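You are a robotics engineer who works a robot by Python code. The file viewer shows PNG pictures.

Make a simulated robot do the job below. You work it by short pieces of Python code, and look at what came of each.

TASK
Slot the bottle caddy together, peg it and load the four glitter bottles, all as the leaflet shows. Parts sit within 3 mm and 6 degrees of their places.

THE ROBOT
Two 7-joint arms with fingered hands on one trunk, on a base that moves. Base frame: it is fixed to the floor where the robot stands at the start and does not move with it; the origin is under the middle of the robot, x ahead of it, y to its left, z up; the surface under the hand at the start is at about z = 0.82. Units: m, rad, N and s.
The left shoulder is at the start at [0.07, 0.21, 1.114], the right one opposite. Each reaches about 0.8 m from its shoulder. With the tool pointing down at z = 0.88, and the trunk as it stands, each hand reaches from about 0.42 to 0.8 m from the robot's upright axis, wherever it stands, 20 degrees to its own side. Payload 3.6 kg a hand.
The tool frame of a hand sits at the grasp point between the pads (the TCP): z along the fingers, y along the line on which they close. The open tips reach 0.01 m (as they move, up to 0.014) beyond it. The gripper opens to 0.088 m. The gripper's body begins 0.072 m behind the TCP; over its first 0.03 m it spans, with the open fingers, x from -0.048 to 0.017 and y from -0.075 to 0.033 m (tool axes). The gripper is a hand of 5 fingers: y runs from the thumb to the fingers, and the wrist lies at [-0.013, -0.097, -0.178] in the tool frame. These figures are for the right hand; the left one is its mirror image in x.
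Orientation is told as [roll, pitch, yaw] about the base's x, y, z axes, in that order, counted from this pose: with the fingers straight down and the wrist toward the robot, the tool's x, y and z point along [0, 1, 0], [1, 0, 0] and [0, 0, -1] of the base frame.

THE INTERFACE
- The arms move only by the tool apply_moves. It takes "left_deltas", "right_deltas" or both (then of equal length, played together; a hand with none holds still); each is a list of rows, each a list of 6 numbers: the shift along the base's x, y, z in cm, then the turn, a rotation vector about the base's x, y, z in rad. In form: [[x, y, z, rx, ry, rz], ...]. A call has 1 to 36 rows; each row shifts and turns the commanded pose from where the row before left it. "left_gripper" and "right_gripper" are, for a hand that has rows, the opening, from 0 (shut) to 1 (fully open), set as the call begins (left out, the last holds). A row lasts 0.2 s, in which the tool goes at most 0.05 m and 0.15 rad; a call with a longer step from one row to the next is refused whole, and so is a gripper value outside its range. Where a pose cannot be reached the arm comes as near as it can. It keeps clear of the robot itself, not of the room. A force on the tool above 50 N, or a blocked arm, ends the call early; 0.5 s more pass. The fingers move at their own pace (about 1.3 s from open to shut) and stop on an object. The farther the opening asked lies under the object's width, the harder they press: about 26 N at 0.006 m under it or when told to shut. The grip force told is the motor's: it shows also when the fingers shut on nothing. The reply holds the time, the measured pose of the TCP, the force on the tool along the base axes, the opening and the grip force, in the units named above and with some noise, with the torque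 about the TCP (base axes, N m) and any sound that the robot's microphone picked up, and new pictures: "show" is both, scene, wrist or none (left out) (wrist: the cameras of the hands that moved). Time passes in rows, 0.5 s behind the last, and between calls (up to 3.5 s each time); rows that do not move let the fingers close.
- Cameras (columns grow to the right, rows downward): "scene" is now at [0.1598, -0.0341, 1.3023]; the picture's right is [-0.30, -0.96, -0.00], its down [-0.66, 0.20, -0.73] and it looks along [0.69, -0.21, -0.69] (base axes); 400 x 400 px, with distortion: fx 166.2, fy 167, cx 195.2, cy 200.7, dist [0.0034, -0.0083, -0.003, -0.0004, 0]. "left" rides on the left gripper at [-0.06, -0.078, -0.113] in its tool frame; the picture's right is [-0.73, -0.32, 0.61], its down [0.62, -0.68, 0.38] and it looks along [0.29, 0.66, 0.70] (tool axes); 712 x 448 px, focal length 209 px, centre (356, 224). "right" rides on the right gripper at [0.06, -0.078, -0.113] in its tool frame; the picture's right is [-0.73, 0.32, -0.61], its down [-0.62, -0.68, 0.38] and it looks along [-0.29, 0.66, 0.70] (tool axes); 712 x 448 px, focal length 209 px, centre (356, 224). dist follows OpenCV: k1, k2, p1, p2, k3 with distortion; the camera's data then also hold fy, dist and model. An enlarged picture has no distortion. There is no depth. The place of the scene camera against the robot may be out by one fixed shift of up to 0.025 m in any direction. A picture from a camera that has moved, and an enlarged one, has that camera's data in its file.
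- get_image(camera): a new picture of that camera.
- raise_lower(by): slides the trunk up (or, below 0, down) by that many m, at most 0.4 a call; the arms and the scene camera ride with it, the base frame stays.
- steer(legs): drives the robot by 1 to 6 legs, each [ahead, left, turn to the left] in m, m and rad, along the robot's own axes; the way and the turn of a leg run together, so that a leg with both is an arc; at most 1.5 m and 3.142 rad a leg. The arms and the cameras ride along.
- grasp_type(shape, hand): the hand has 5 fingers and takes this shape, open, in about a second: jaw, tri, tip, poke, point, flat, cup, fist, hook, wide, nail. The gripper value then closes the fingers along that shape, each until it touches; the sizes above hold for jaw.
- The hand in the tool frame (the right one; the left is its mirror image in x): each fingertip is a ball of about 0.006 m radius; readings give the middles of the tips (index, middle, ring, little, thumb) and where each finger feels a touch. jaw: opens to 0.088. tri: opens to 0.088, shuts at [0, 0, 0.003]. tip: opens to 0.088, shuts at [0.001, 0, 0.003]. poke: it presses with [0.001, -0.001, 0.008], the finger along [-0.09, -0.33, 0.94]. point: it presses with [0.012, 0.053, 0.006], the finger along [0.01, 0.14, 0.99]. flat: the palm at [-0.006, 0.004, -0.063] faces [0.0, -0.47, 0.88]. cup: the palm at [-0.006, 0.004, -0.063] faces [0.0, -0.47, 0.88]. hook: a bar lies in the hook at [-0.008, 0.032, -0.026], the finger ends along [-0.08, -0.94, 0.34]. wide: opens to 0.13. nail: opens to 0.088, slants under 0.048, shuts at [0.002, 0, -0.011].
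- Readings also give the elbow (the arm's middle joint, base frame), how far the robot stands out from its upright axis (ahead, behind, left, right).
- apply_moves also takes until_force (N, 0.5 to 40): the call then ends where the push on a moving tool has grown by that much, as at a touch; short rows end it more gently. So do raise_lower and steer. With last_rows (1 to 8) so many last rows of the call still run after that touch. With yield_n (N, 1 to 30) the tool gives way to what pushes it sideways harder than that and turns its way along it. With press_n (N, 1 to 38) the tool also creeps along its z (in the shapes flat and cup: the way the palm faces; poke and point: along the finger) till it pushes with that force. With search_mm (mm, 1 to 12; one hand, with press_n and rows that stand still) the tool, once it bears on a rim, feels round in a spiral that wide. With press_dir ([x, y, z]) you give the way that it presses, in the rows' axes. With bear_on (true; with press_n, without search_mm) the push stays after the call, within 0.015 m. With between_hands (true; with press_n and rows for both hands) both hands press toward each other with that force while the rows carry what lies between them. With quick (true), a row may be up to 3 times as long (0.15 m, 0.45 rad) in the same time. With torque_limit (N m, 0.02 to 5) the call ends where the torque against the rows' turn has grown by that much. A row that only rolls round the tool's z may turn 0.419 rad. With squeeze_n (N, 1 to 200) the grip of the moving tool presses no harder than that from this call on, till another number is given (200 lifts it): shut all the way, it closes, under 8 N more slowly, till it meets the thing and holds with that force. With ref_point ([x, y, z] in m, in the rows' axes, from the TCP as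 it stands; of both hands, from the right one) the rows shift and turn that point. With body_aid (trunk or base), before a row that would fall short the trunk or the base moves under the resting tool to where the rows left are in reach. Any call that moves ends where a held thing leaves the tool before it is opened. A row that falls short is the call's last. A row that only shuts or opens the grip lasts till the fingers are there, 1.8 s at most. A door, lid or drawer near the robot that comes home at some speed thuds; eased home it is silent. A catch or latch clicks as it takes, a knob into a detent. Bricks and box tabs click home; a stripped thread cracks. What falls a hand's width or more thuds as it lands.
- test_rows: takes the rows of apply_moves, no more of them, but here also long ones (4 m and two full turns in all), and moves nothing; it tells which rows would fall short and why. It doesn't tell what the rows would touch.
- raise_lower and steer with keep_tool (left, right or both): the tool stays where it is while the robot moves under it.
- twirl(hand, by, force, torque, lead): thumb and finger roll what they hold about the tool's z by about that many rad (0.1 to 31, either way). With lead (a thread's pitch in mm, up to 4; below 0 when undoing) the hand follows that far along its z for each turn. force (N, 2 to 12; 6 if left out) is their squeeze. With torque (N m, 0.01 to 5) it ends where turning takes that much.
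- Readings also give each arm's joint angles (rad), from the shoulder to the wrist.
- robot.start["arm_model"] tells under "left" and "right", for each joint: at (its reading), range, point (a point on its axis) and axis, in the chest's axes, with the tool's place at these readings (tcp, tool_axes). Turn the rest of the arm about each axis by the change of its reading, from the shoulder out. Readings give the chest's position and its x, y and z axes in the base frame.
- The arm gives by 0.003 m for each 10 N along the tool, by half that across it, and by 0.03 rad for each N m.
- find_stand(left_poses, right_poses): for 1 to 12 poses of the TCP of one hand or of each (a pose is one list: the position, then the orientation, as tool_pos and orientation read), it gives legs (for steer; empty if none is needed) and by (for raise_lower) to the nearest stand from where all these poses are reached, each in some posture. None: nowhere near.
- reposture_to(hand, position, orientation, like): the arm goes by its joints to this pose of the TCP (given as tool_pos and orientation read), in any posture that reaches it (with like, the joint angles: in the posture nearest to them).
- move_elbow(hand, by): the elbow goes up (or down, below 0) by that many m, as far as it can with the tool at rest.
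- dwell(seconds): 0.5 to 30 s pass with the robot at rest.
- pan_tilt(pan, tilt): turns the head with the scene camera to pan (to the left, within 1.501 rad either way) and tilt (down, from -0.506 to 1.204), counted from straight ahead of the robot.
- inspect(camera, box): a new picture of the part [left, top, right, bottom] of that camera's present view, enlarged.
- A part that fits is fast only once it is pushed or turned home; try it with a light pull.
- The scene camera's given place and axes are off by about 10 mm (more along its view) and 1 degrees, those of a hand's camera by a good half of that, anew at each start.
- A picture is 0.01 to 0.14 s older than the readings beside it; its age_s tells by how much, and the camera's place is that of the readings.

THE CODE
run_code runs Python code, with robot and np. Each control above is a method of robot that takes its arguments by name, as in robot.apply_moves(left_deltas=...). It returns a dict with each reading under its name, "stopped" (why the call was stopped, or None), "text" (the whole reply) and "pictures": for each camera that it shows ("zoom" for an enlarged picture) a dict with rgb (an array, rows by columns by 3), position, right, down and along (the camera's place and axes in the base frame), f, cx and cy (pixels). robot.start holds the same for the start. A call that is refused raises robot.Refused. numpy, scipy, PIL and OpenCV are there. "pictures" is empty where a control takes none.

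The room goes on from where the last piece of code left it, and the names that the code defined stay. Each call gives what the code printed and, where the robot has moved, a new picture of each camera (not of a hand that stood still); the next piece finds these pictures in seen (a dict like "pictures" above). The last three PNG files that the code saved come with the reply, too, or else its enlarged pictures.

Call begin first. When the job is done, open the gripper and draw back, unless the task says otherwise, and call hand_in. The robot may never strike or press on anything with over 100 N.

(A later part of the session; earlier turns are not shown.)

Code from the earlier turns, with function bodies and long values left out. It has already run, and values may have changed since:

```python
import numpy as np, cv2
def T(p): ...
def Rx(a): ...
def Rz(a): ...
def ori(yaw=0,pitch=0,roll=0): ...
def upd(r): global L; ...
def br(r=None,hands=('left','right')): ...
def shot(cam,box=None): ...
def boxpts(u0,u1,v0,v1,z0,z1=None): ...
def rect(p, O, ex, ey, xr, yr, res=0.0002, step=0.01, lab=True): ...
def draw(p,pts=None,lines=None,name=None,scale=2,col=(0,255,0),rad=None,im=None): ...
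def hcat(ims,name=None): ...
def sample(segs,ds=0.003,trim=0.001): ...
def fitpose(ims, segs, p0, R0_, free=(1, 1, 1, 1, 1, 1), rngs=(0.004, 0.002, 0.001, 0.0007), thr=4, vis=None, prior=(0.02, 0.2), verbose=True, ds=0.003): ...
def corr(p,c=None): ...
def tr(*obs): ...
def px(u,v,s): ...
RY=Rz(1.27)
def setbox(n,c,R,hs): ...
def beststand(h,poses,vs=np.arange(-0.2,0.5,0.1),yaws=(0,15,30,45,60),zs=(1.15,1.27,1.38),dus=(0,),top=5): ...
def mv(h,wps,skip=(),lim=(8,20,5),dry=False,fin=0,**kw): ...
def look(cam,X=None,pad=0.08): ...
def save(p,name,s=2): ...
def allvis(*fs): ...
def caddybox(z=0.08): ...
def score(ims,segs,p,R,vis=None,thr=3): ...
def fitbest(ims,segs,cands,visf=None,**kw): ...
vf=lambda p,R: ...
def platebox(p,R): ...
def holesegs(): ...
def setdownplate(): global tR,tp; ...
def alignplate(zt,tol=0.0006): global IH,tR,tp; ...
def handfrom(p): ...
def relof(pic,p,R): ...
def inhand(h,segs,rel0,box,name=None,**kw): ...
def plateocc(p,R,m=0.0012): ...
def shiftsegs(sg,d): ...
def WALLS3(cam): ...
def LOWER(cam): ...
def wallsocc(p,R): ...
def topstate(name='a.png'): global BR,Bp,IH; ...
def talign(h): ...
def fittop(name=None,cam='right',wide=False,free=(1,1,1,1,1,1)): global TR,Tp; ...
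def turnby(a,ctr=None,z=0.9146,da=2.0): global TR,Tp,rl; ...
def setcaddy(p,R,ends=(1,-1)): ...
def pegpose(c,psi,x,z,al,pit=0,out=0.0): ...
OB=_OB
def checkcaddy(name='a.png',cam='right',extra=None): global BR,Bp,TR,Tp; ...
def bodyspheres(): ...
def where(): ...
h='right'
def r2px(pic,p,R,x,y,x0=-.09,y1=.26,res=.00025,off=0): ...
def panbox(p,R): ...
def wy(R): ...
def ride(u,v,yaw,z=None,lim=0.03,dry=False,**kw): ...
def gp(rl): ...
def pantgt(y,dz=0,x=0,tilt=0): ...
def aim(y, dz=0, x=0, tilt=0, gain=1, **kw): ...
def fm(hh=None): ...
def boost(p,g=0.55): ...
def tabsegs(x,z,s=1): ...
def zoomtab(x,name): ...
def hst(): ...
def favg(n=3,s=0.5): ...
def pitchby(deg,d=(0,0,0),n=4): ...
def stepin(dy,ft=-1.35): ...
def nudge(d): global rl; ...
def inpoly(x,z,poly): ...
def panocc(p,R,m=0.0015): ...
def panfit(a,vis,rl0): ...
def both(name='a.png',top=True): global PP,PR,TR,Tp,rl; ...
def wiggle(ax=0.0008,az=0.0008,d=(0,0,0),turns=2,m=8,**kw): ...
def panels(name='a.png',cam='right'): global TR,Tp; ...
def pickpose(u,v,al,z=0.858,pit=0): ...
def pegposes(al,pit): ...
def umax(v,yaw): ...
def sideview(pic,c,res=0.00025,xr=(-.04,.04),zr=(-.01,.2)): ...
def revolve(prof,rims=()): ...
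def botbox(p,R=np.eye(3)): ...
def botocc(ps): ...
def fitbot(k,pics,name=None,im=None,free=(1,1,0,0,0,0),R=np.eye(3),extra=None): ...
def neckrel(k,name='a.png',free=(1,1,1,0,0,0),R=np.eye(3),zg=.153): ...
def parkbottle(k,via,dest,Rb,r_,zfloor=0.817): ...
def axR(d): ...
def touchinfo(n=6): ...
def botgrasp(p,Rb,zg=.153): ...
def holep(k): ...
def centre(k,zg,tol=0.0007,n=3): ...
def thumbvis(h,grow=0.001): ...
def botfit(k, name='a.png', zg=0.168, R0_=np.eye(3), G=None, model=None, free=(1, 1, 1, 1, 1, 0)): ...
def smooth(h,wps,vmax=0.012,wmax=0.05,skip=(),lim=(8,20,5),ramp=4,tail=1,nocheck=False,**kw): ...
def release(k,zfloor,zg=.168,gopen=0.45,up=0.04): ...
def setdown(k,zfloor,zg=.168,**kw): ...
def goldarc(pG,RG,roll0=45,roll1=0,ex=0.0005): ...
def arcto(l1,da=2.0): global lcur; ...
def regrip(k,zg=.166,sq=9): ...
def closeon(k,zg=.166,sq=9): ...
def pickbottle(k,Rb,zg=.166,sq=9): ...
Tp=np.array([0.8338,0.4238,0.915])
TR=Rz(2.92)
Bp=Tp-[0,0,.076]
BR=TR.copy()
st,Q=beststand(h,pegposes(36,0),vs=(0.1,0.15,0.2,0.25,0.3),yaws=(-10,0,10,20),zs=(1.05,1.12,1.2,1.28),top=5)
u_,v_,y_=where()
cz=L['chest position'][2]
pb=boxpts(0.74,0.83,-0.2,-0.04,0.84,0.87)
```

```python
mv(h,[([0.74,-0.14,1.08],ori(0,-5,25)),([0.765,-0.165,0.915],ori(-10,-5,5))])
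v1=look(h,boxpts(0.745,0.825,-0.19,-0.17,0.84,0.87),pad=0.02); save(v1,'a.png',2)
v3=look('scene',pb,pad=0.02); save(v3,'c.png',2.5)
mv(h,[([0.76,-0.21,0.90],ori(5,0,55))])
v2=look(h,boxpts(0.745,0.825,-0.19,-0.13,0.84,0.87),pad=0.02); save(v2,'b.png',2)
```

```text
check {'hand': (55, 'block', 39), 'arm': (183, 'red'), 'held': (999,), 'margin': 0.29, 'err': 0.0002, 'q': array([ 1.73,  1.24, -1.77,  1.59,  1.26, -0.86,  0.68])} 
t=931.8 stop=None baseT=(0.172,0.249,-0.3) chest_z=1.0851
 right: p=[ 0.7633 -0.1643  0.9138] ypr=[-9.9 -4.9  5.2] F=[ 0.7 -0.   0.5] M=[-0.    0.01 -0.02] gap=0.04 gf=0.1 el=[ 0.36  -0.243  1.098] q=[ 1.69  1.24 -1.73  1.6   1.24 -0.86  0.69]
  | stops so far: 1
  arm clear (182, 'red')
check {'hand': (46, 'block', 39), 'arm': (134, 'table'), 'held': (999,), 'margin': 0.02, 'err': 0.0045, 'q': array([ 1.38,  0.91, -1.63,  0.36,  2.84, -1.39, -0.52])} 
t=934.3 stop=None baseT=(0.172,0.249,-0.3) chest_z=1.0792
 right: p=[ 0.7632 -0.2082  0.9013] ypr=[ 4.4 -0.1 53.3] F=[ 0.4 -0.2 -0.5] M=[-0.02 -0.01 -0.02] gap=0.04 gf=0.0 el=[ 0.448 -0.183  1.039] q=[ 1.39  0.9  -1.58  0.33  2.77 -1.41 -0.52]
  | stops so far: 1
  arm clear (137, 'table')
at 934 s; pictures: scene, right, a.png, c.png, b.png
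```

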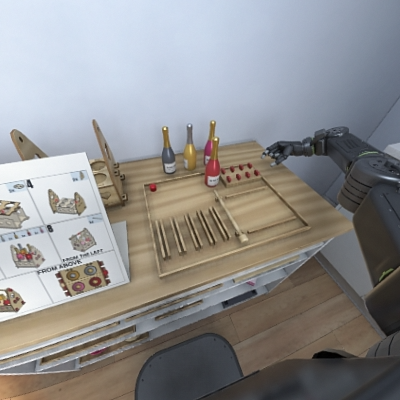

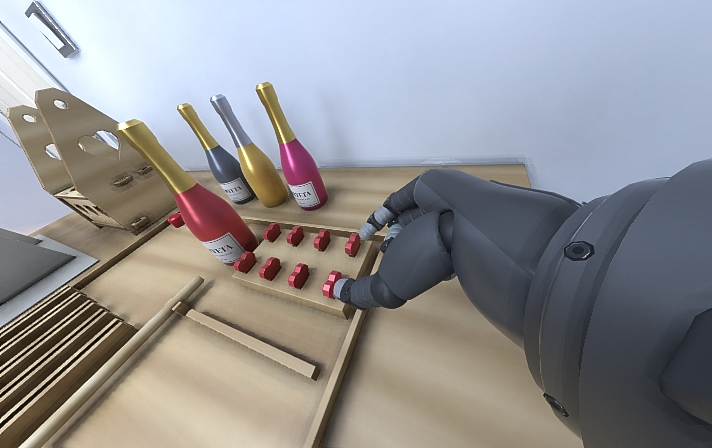

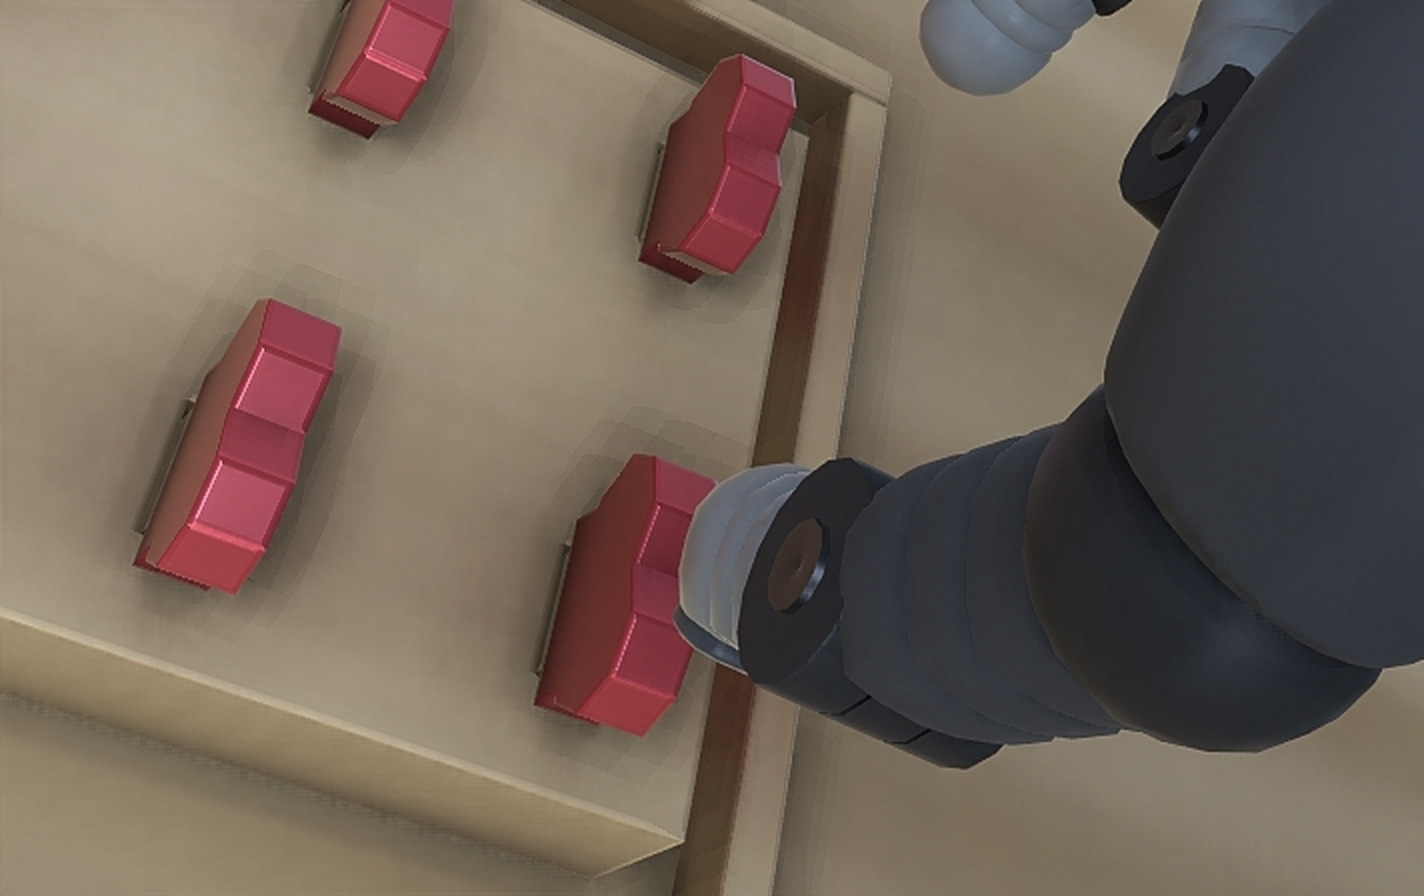

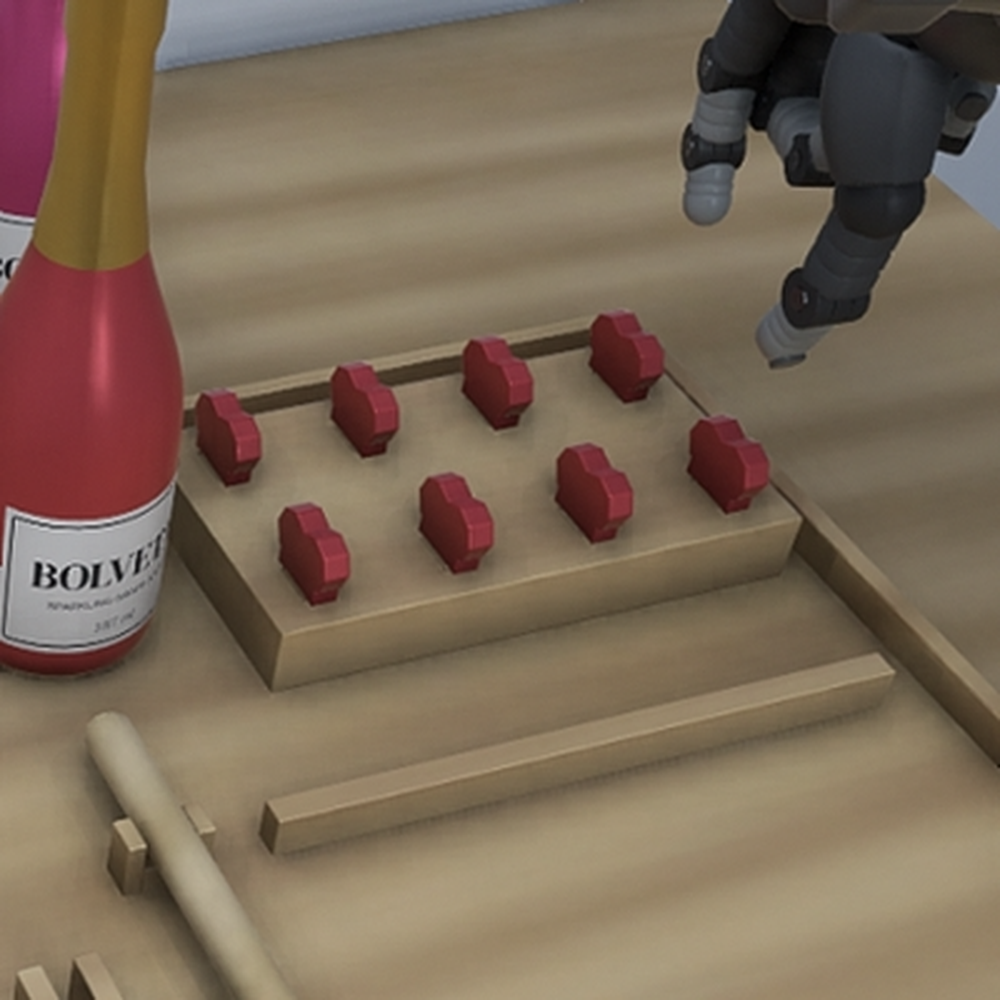

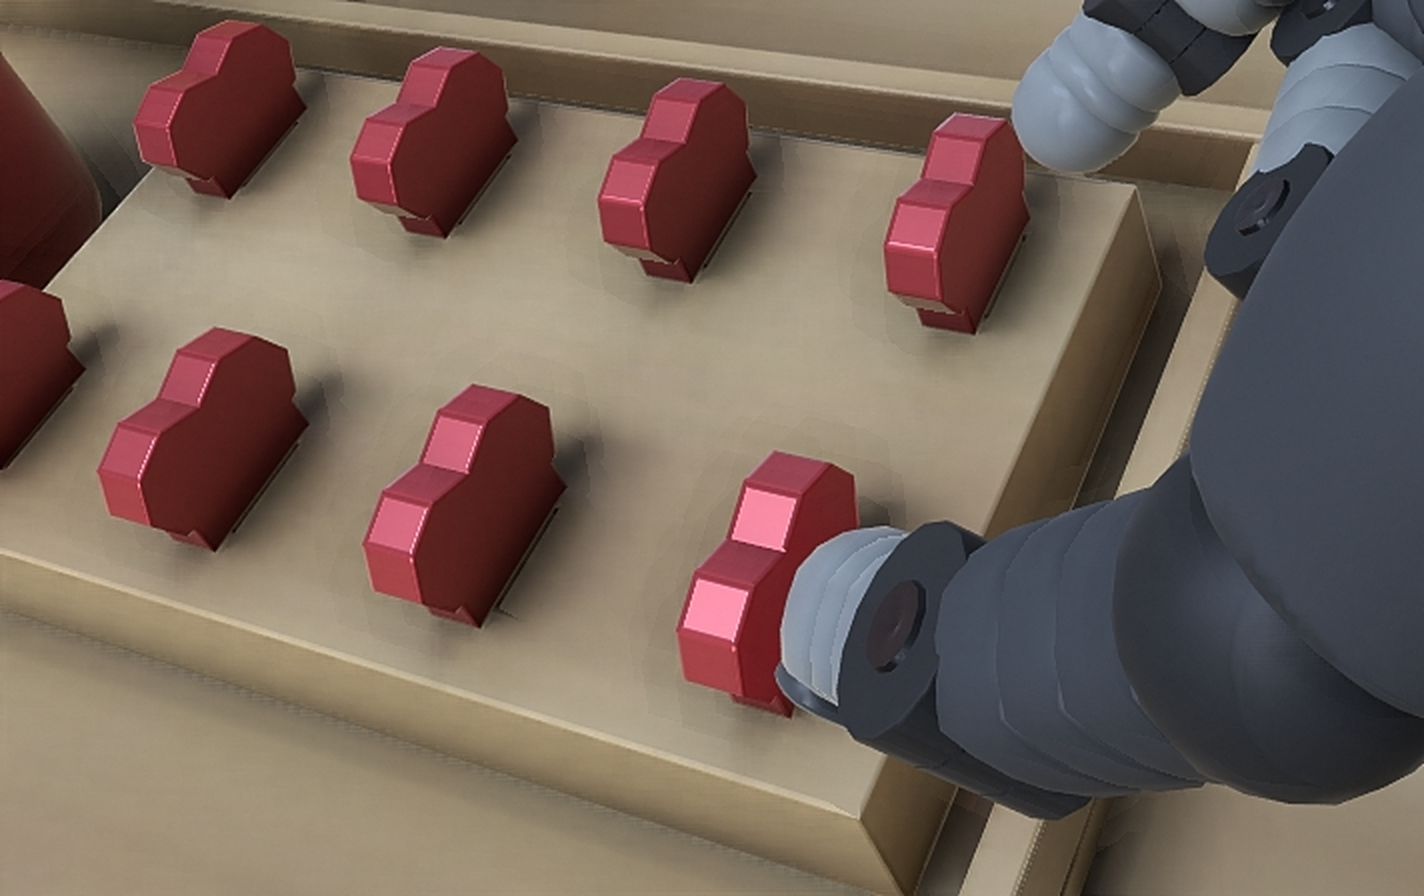

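```python
pp={'farOut+':((742,54),(957,113)),'farOut-':((794,78),(1003,118)),'farTop+':((740,88),(935,141)),'farTop-':((795,107),(982,146)),'notch+':((724,133),(924,180)),'notch-':((779,153),(972,185)),
'nearTop+':((725,163),(902,201)),'nearTop-':((780,186),(951,207)),'nearOut+':((708,207),(888,246)),'nearOut-':((762,233),(938,252)),'nearLow+':((681,250),(887,291)),'nearLow-':((735,274),(940,297))}
X3={}
for k_,(p1,p2) in pp.items():
    X3[k_],e=tr((v1,*px(*p1,2)),(v2,*px(*p2,2))); print(k_,X3[k_].round(4),e)
c=(X3['notch+']+X3['notch-'])/2
ims=[]
for pic,du,dv,s_ in((v2,0,.084,-1),(v2,-.05,.042,-1),(v1,-.05,0,1),(v3,-.05,0,1)):
    O=c+RY@[du,dv+s_*.0035,0]; ims.append(rect(pic,O,RY[:,0],[0,0,1],(-.017,.017),(-.03,.008),res=0.0001,step=0.005))
hcat(ims,'a.png')
```

```text
farOut+ [ 0.817  -0.1651  0.8596] [0.7, 0.7]
farOut- [ 0.8167 -0.1716  0.8603] [0.6, 0.6]
farTop+ [ 0.8112 -0.1652  0.8609] [0.5, 0.5]
farTop- [ 0.8113 -0.1717  0.8618] [0.2, 0.2]
notch+ [ 0.8064 -0.1654  0.8591] [0.7, 0.7]
notch- [ 0.8065 -0.1719  0.8599] [0.5, 0.5]
nearTop+ [ 0.8013 -0.1655  0.8611] [0.7, 0.7]
nearTop- [ 0.8012 -0.172   0.8617] [0.6, 0.6]
nearOut+ [ 0.7963 -0.1655  0.8592] [0.5, 0.5]
nearOut- [ 0.7962 -0.1721  0.8596] [0.6, 0.6]
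nearLow+ [ 0.7932 -0.1656  0.8547] [0.6, 0.6]
nearLow- [ 0.7935 -0.1723  0.8549] [0.8, 0.8]
at 934 s; pictures: a.png
```

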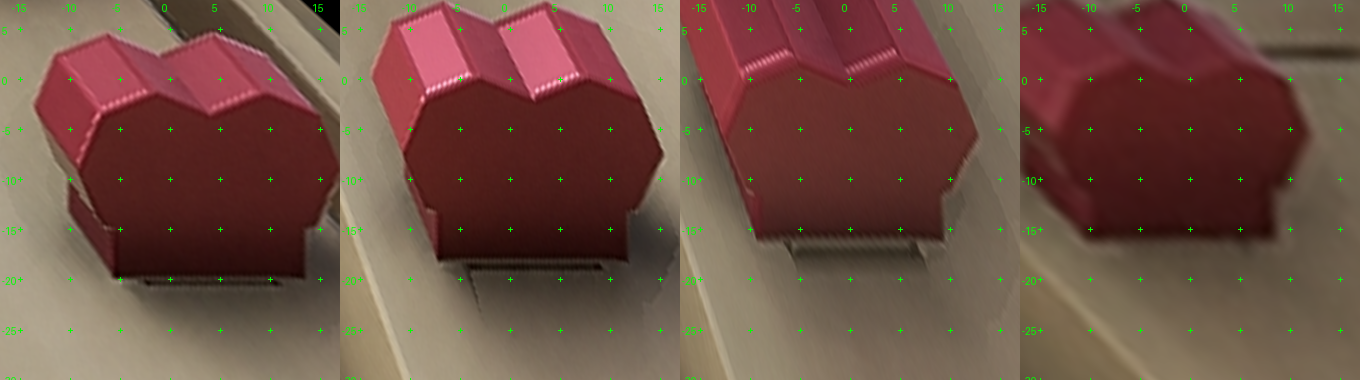

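```python
def pegpoly(shank=None):
    half=([(0,-shank[0]),*shank[1]] if shank else [])+[(9.5,0),(9.5,5),(10.5,5),(13,10.8),(10.4,16.2),(5,18.4),(0,16.2)]
    pts=half+[(-x,z) for x,z in half[::-1] if x>0]
    return [(x/1000,z/1000) for x,z in pts]
def solid(poly,t):
    n=len(poly); P=np.array(poly)
    def f(cam):
        out=[]; fr=[]; c2=np.array([cam[0],cam[2]]); dist=np.linalg.norm(cam)
        for i in range(n):
            a,b=P[i],P[(i+1)%n]; nn=np.array([(b-a)[1],-(b-a)[0]]); fr.append(nn@(c2-a)/np.linalg.norm(nn)/dist>0.05)
        for i in range(n):
            a,b=P[i],P[(i+1)%n]
            if np.linalg.norm(b-a)>0.0025:
                for y in(-t/2,t/2):
                    if fr[i] or (cam[1]-y)*np.sign(y)/dist>0.1: out.append((np.array([a[0],y,a[1]]),np.array([b[0],y,b[1]])))
            if fr[i] or fr[i-1]: out.append((np.array([a[0],-t/2,a[1]]),np.array([a[0],t/2,a[1]])))
        return out
    return f
def solidocc(poly,t,p,R,m=0.0003):
    def f(pc,X):
        o=(T(pc['position'])-p)@R; Xl=(X-p)@R; d=o-Xl; d/=np.linalg.norm(d,axis=1)[:,None]; ok=np.ones(len(X),bool)
        for s in np.arange(0.002,0.05,0.0008):
            Q=Xl+d*s; ok&=~((np.abs(Q[:,1])<t/2-m)&inpoly(Q[:,0],Q[:,2],poly))
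        return ok
    return f
PPOLY=pegpoly(); PT=0.007; PEGM=solid(PPOLY,PT)
def pegbox(p,R): return np.array([p+R@[x,y,z] for x in(-.02,.02) for y in(-.01,.01) for z in(-.02,.022)])
def pegfit(pics,p0,R0_,free=(1,1,1,0,0,0),extra=None,cands=((0,0,0),),rngs=(.002,.0012,.0007,.0005),prior=(0.01,0.1)):
    best=None
    for d in cands:
        p,R=np.array(p0)+d,R0_
        for it in range(2):
            vis=allvis(solidocc(PPOLY,PT,p,R),*([extra] if extra else []))
            p,R=fitpose(pics,PEGM,p,R,free=free,vis=vis,thr=2.5,verbose=False,ds=0.001,rngs=rngs if it==0 else rngs[-2:],prior=prior)
        s=score(pics,PEGM,p,R,vis,2.5)
        if best is None or s[0]>best[0][0]: best=(s,p,R,vis)
    return best
def showpeg(a,p,R,vis,name=None,im=None):
    Xl,_=sample(PEGM(R.T@(T(corr(a)['position'])-p)),0.0007,0.0002); X=p+Xl@R.T; return draw(a,X[vis(corr(a),X)],name=name,im=im,rad=0.00006)
PEGS={}; im1=im2=None
C9=[(x,y,0) for x in(0,-.002,.002) for y in(0,-.002,.002)]
for i,du in enumerate((-.05,0)):
    for j in range(4):
        p0=c+RY@[du,.042*j,-.0162]
        s,p,R,vis=pegfit([v1,v2],p0,RY,cands=C9,extra=None); PEGS[(i,j)]=p; print(i,j,s,p.round(4))
        im1=showpeg(v1,p,R,vis,'a.png',im1); im2=showpeg(v2,p,R,vis,'b.png',im2)
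```

```text
0 0 (39, 70) [ 0.7562 -0.1696  0.8441]
0 1 (37, 70) [ 0.7556 -0.1302  0.8436]
0 2 (30, 60) [ 0.7566 -0.0883  0.8422]
0 3 (8, 76) [ 0.7517 -0.0585  0.85  ]
1 0 (51, 78) [ 0.806  -0.1687  0.8432]
1 1 (39, 78) [ 0.8058 -0.1291  0.8443]
1 2 (32, 69) [ 0.807  -0.0866  0.8418]
1 3 (32, 78) [ 0.8043 -0.0498  0.8442]
at 934 s; pictures: a.png, b.png
```

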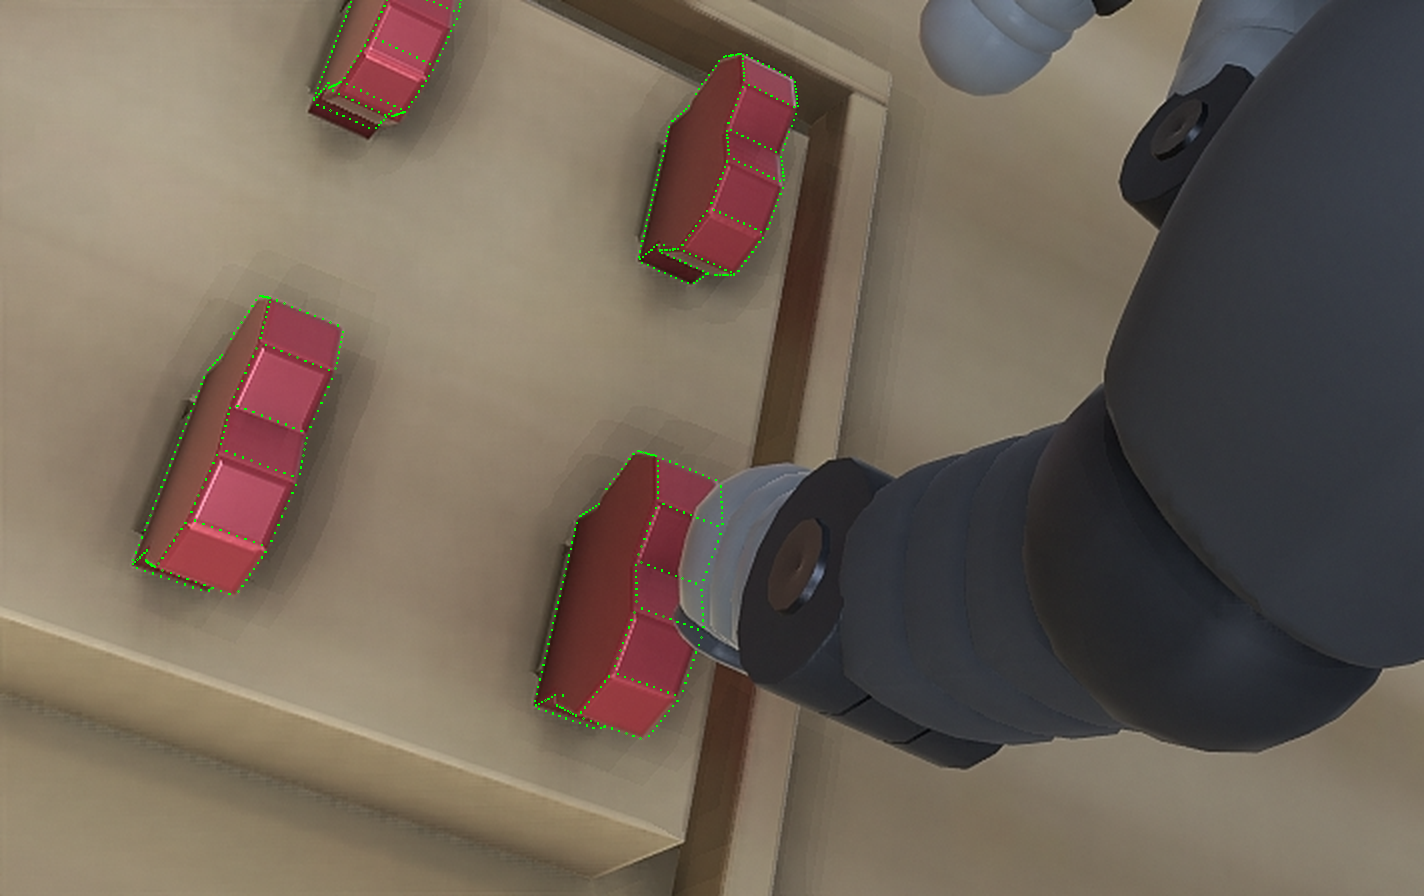

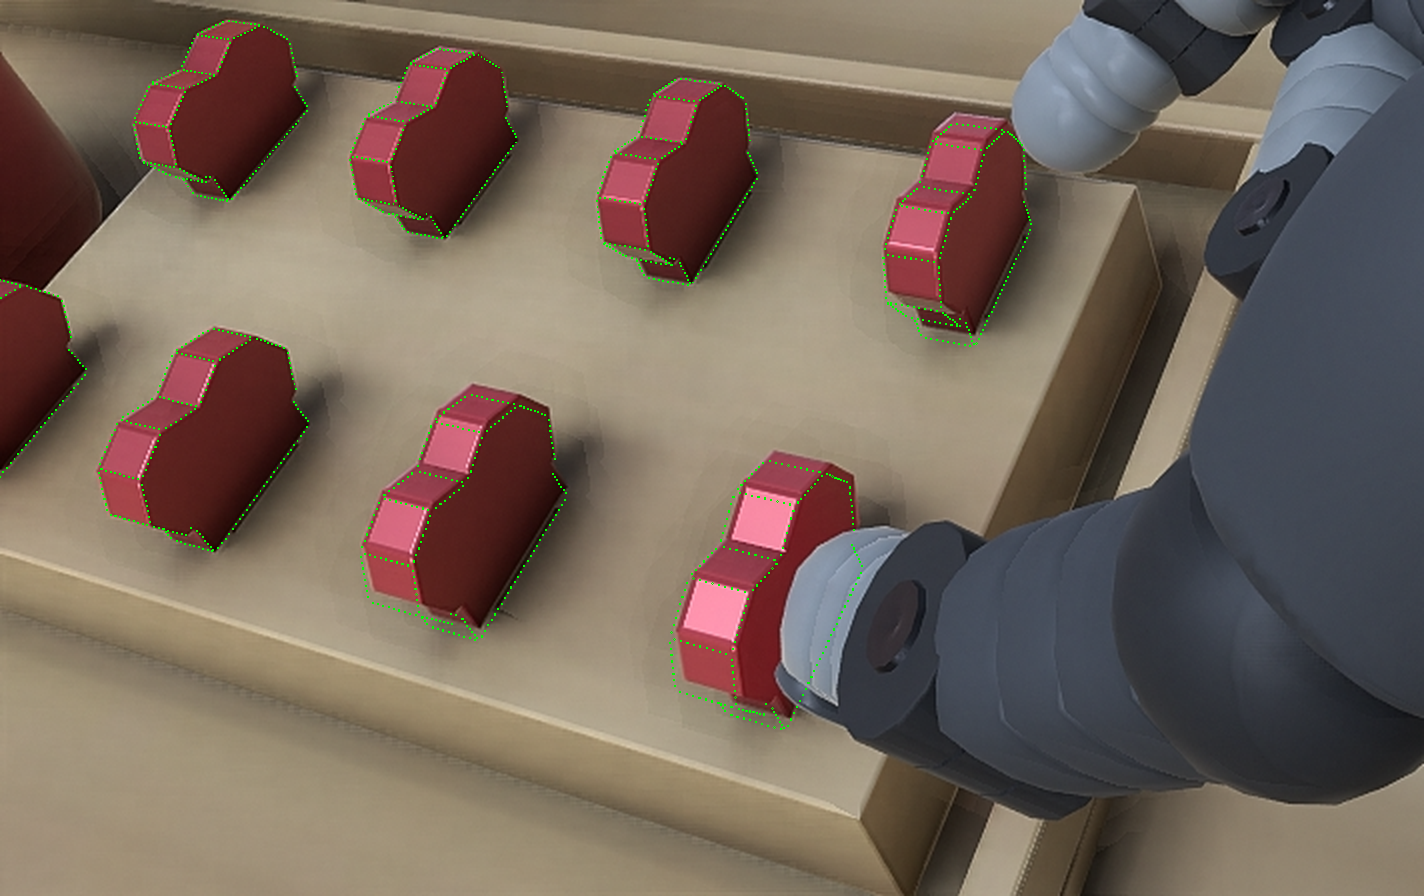

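```python
PEGS={(i,j):np.array([0.7562,-0.1695,0.8436])+RY@[.05*i,.04*j,0] for i in(0,1) for j in range(4)}
OB.pop('block'); setbox('block',np.array([0.7562,-0.1695,0.833])+RY@[.025,.06,0],RY,[.045,.08,.0105])
def setpegs():
    for n in [n for n in OB if n.startswith('peg')]: OB.pop(n)
    for k_,p in PEGS.items(): setbox('peg%d%d'%k_,p+[0,0,.009],RY,[.012,.0035,.009])
setpegs()
PCP=np.array([0.0015,-0.0025,0.0068]); GPEG=np.array([0,-0.0012,0.0105]); AL=36
def peghand(p,R,al=None):
    Rh=R@ori(0,0,AL if al is None else al)@Rx(-4.6); return p+R@GPEG-Rh@PCP,Rh
def pinchin(p,R,a):
    hp_,hR_=handfrom(a); return R.T@(hp_+hR_@PCP-p)
def seepeg(p0,R0_,name='a.png',free=(1,1,1,0,0,0),cands=C9,prior=(0.004,0.1)):
    a=look(h,pegbox(p0,R0_),pad=0.0)
    s,p,R,vis=pegfit([a],p0,R0_,free=free,extra=thumbvis(h,grow=0.0003),cands=cands,prior=prior)
    if name: showpeg(a,p,R,vis,name)
    g=pinchin(p,R,a); print('  peg',s,p.round(4),wy(R).round(1),'pinch in peg',(g*1000).round(1),'gap',L[h+'_finger_gap'],[(np.array(t)*1000).round(1).tolist() for t in L.get(h+'_touch',[]) if t is not None])
    return p,R,g,s,a
kp=(0,0); ph,Rh=peghand(PEGS[kp],RY)
mv(h,[(ph+[0,0,0.03],Rh)],grip=0.34,lim=(5,20,5))
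p,R,g,s,a=seepeg(PEGS[kp],RY)
```

```text
check {'hand': (17, 'peg00', 39), 'arm': (141, 'table'), 'held': (999,), 'margin': 0.13, 'err': 0.0001, 'q': array([ 1.54,  1.25, -1.72,  1.2 ,  2.42, -0.76, -0.24])} 
t=935.4 stop=None baseT=(0.172,0.249,-0.3) chest_z=1.0768
 right: p=[ 0.7564 -0.1749  0.8886] ypr=[-1.4 -3.6 35.9] F=[ 0.3  0.  -0.4] M=[-0.03 -0.03 -0.01] gap=0.0303 gf=0.1 el=[ 0.362 -0.241  1.066] q=[ 1.45  1.25 -1.6   1.21  2.34 -0.78 -0.2 ]
  | stops so far: 1
  arm clear (157, 'table')
  peg (4, 7) [ 0.7562 -0.171   0.8455] [1.3 0.  0. ] pinch in peg [-0.7  0.1 37.9] gap 0.0303 []
at 935 s; pictures: scene, right, a.png
```

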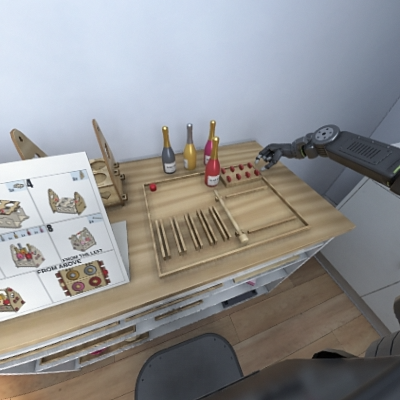

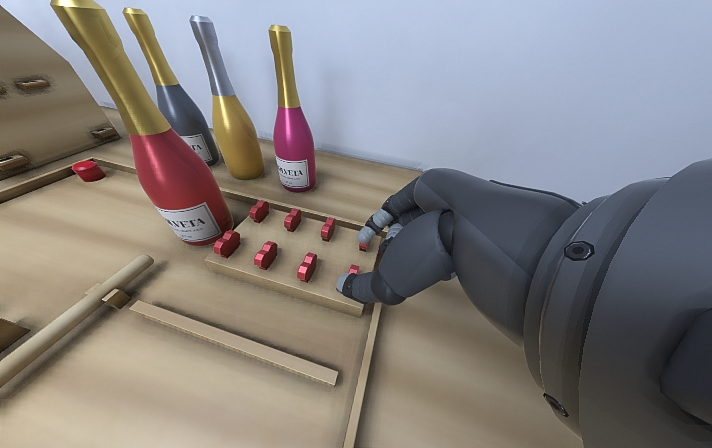

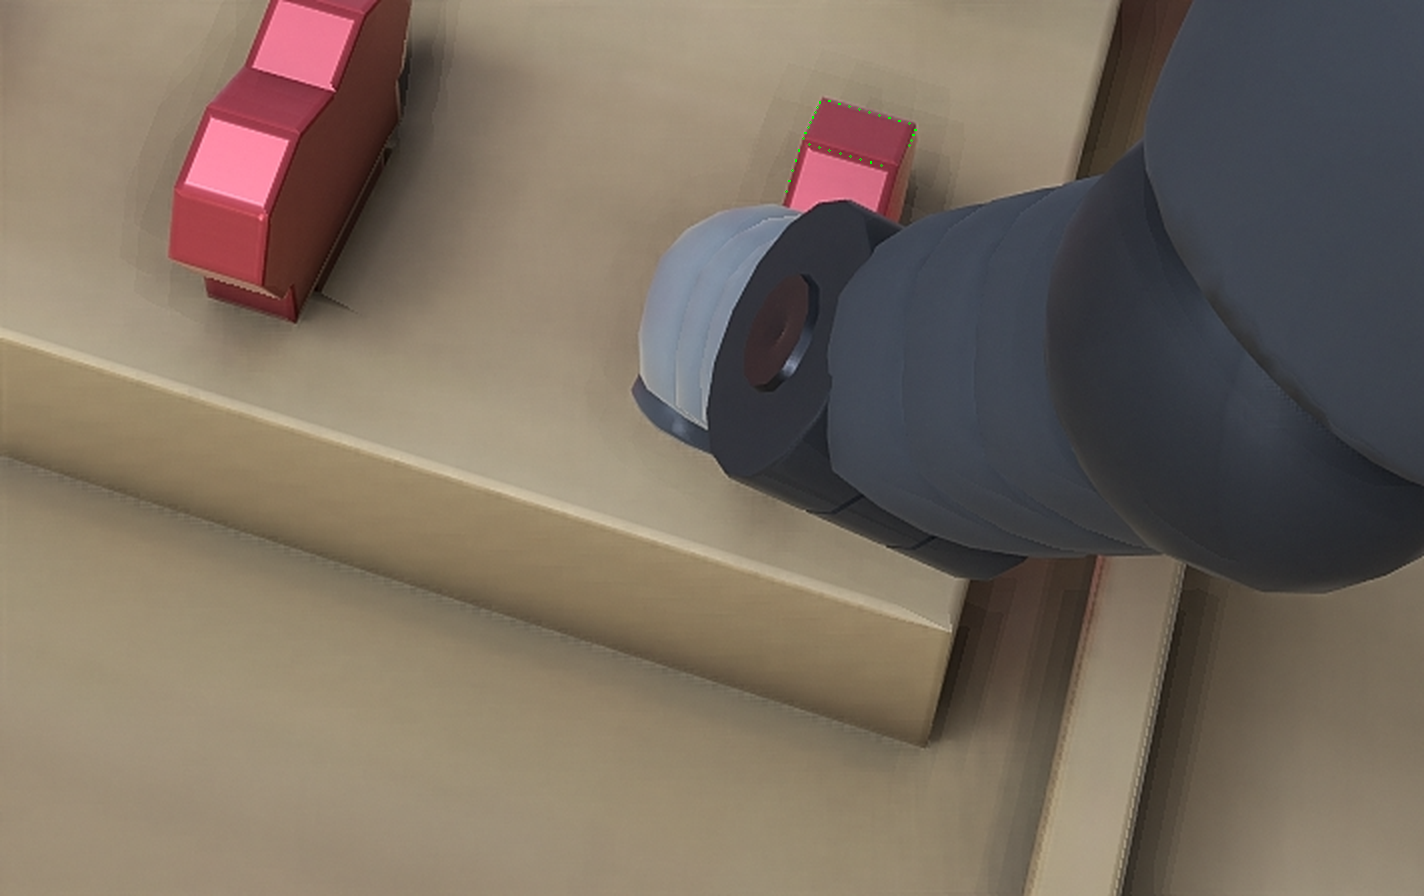

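```python
import inspect as _i, time
import os
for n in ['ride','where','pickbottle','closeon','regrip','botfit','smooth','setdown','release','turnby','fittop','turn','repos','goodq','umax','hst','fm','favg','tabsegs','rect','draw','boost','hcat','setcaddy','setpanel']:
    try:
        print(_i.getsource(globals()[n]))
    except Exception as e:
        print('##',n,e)
print(GPEG,PCP,AL,PT,PPOLY,C9)
print(sorted(os.listdir('/workdir/pics'))[:40])
s=shot('scene'); save(s,'a.png',2); r_=shot('right'); save(r_,'b.png',2)
br()
```

```text
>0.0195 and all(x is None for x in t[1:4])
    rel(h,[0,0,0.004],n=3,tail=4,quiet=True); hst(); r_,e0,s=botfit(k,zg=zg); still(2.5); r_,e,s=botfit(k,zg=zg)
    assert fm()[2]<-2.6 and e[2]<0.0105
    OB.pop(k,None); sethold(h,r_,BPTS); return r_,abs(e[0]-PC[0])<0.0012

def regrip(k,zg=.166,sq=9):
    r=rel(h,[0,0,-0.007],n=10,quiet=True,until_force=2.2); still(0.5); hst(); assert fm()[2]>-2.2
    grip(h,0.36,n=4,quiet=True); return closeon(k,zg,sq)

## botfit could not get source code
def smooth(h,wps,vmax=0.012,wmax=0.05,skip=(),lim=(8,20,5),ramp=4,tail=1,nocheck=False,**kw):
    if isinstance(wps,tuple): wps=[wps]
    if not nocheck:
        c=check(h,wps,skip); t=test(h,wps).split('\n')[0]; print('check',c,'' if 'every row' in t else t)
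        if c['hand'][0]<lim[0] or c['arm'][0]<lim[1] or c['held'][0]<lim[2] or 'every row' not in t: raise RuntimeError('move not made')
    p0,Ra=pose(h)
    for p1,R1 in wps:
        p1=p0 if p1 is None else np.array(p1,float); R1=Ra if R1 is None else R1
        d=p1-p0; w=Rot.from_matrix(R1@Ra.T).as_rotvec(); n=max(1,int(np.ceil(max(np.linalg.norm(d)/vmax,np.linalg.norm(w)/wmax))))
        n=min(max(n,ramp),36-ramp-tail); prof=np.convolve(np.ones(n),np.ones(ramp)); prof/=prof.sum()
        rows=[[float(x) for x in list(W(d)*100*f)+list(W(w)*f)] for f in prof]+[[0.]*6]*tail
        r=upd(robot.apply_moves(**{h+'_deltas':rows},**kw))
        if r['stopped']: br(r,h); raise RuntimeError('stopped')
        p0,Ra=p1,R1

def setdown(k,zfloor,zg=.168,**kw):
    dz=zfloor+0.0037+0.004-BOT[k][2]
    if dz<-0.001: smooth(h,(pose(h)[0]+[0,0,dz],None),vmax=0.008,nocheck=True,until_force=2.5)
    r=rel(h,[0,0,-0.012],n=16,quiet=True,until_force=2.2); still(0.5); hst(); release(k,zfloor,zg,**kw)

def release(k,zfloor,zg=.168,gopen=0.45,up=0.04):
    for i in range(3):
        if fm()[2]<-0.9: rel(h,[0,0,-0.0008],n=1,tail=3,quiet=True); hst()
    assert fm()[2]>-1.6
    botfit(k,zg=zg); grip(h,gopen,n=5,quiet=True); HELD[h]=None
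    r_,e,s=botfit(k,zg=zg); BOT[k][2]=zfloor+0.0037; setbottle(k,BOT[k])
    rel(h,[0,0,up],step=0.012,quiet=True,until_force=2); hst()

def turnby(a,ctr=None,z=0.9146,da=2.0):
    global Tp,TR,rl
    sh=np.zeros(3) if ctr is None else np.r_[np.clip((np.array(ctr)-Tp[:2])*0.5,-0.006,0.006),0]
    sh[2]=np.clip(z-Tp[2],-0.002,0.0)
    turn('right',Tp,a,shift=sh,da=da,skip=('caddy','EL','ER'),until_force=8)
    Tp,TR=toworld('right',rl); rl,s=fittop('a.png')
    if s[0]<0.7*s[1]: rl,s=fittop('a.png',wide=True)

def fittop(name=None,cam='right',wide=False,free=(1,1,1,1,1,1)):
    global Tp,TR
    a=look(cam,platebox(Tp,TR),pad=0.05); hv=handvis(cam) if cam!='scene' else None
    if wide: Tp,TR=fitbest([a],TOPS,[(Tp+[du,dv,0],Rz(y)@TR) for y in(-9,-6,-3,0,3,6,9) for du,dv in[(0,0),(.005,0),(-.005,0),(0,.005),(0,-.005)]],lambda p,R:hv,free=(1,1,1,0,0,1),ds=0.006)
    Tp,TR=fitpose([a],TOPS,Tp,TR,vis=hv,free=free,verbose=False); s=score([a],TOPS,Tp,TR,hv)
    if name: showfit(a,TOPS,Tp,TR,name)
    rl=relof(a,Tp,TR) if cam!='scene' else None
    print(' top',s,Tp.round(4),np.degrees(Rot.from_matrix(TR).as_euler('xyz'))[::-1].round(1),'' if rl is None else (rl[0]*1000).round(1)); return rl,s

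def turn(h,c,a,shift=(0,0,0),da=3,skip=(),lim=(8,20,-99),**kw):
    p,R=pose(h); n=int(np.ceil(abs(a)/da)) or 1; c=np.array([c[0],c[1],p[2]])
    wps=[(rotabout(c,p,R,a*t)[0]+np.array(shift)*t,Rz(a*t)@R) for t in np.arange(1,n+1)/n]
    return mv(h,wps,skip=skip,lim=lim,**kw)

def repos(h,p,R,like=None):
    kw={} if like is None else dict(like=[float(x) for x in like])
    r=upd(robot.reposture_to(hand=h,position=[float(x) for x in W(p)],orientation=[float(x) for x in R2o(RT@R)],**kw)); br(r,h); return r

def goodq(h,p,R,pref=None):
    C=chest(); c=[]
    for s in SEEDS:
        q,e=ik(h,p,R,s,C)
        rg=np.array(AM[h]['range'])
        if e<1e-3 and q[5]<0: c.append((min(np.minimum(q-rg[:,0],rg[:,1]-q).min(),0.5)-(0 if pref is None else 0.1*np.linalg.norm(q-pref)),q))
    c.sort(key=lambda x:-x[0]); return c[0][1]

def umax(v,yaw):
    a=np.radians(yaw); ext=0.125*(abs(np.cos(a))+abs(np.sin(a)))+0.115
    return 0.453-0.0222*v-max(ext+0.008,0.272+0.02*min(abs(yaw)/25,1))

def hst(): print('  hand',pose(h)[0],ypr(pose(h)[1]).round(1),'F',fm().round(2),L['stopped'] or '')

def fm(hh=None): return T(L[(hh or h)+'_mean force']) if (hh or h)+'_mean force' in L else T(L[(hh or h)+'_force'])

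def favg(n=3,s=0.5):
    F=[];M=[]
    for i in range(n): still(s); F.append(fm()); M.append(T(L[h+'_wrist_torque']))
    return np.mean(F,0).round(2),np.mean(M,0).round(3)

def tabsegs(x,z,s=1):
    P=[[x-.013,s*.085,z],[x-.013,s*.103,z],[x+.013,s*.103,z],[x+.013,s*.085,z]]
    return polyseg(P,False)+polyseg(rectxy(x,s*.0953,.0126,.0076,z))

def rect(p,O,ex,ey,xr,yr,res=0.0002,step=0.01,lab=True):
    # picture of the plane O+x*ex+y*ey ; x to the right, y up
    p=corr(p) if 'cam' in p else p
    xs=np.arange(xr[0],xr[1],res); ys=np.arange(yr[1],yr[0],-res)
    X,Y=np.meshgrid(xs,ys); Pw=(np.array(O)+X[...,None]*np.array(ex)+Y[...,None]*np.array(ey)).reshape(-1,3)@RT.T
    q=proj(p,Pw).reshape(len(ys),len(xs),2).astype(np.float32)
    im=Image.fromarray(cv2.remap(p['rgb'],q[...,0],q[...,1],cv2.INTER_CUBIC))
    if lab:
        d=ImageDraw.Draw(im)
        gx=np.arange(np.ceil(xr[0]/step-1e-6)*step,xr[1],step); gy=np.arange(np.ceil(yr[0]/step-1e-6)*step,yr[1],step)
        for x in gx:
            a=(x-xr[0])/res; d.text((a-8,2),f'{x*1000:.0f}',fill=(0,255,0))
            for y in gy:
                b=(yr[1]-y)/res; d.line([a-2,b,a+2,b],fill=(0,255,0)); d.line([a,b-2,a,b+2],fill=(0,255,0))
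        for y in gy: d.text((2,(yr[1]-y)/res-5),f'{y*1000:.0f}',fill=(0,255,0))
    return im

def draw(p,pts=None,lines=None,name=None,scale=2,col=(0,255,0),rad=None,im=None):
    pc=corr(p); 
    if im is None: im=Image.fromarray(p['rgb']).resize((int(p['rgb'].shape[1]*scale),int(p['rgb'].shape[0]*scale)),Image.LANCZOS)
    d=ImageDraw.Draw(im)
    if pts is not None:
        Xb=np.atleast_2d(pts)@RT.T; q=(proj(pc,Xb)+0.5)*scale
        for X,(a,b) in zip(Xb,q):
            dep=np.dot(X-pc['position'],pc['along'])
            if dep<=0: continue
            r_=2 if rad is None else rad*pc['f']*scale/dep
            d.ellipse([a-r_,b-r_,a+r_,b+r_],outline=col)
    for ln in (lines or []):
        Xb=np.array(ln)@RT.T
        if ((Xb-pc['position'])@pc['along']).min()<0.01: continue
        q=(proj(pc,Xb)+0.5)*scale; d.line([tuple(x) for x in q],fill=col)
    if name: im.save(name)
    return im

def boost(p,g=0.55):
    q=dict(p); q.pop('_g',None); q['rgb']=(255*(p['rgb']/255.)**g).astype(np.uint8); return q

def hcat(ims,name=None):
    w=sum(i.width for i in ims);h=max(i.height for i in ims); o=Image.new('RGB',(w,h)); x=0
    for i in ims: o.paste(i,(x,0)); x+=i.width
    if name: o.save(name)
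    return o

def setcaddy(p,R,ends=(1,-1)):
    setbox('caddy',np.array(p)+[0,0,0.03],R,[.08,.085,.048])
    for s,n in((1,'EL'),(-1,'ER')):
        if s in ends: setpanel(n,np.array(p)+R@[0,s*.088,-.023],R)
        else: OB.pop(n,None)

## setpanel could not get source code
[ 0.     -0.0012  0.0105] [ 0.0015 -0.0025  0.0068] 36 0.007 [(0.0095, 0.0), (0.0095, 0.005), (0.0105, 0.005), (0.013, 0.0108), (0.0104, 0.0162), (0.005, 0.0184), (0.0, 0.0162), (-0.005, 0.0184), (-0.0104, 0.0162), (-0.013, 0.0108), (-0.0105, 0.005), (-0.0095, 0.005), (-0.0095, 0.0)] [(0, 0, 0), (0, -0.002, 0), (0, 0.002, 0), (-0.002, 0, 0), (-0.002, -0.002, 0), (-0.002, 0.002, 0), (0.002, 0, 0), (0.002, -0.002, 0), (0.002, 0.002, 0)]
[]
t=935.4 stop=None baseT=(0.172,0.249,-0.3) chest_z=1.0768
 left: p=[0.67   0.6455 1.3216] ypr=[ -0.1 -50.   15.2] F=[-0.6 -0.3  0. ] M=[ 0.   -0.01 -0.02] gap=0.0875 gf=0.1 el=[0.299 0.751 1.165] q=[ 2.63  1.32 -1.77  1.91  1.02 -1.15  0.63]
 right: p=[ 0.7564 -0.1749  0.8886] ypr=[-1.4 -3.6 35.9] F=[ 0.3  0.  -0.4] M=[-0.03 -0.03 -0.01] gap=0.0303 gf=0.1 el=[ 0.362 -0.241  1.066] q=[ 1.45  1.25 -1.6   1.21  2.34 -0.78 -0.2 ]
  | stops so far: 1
at 935 s; pictures: a.png, b.png
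```

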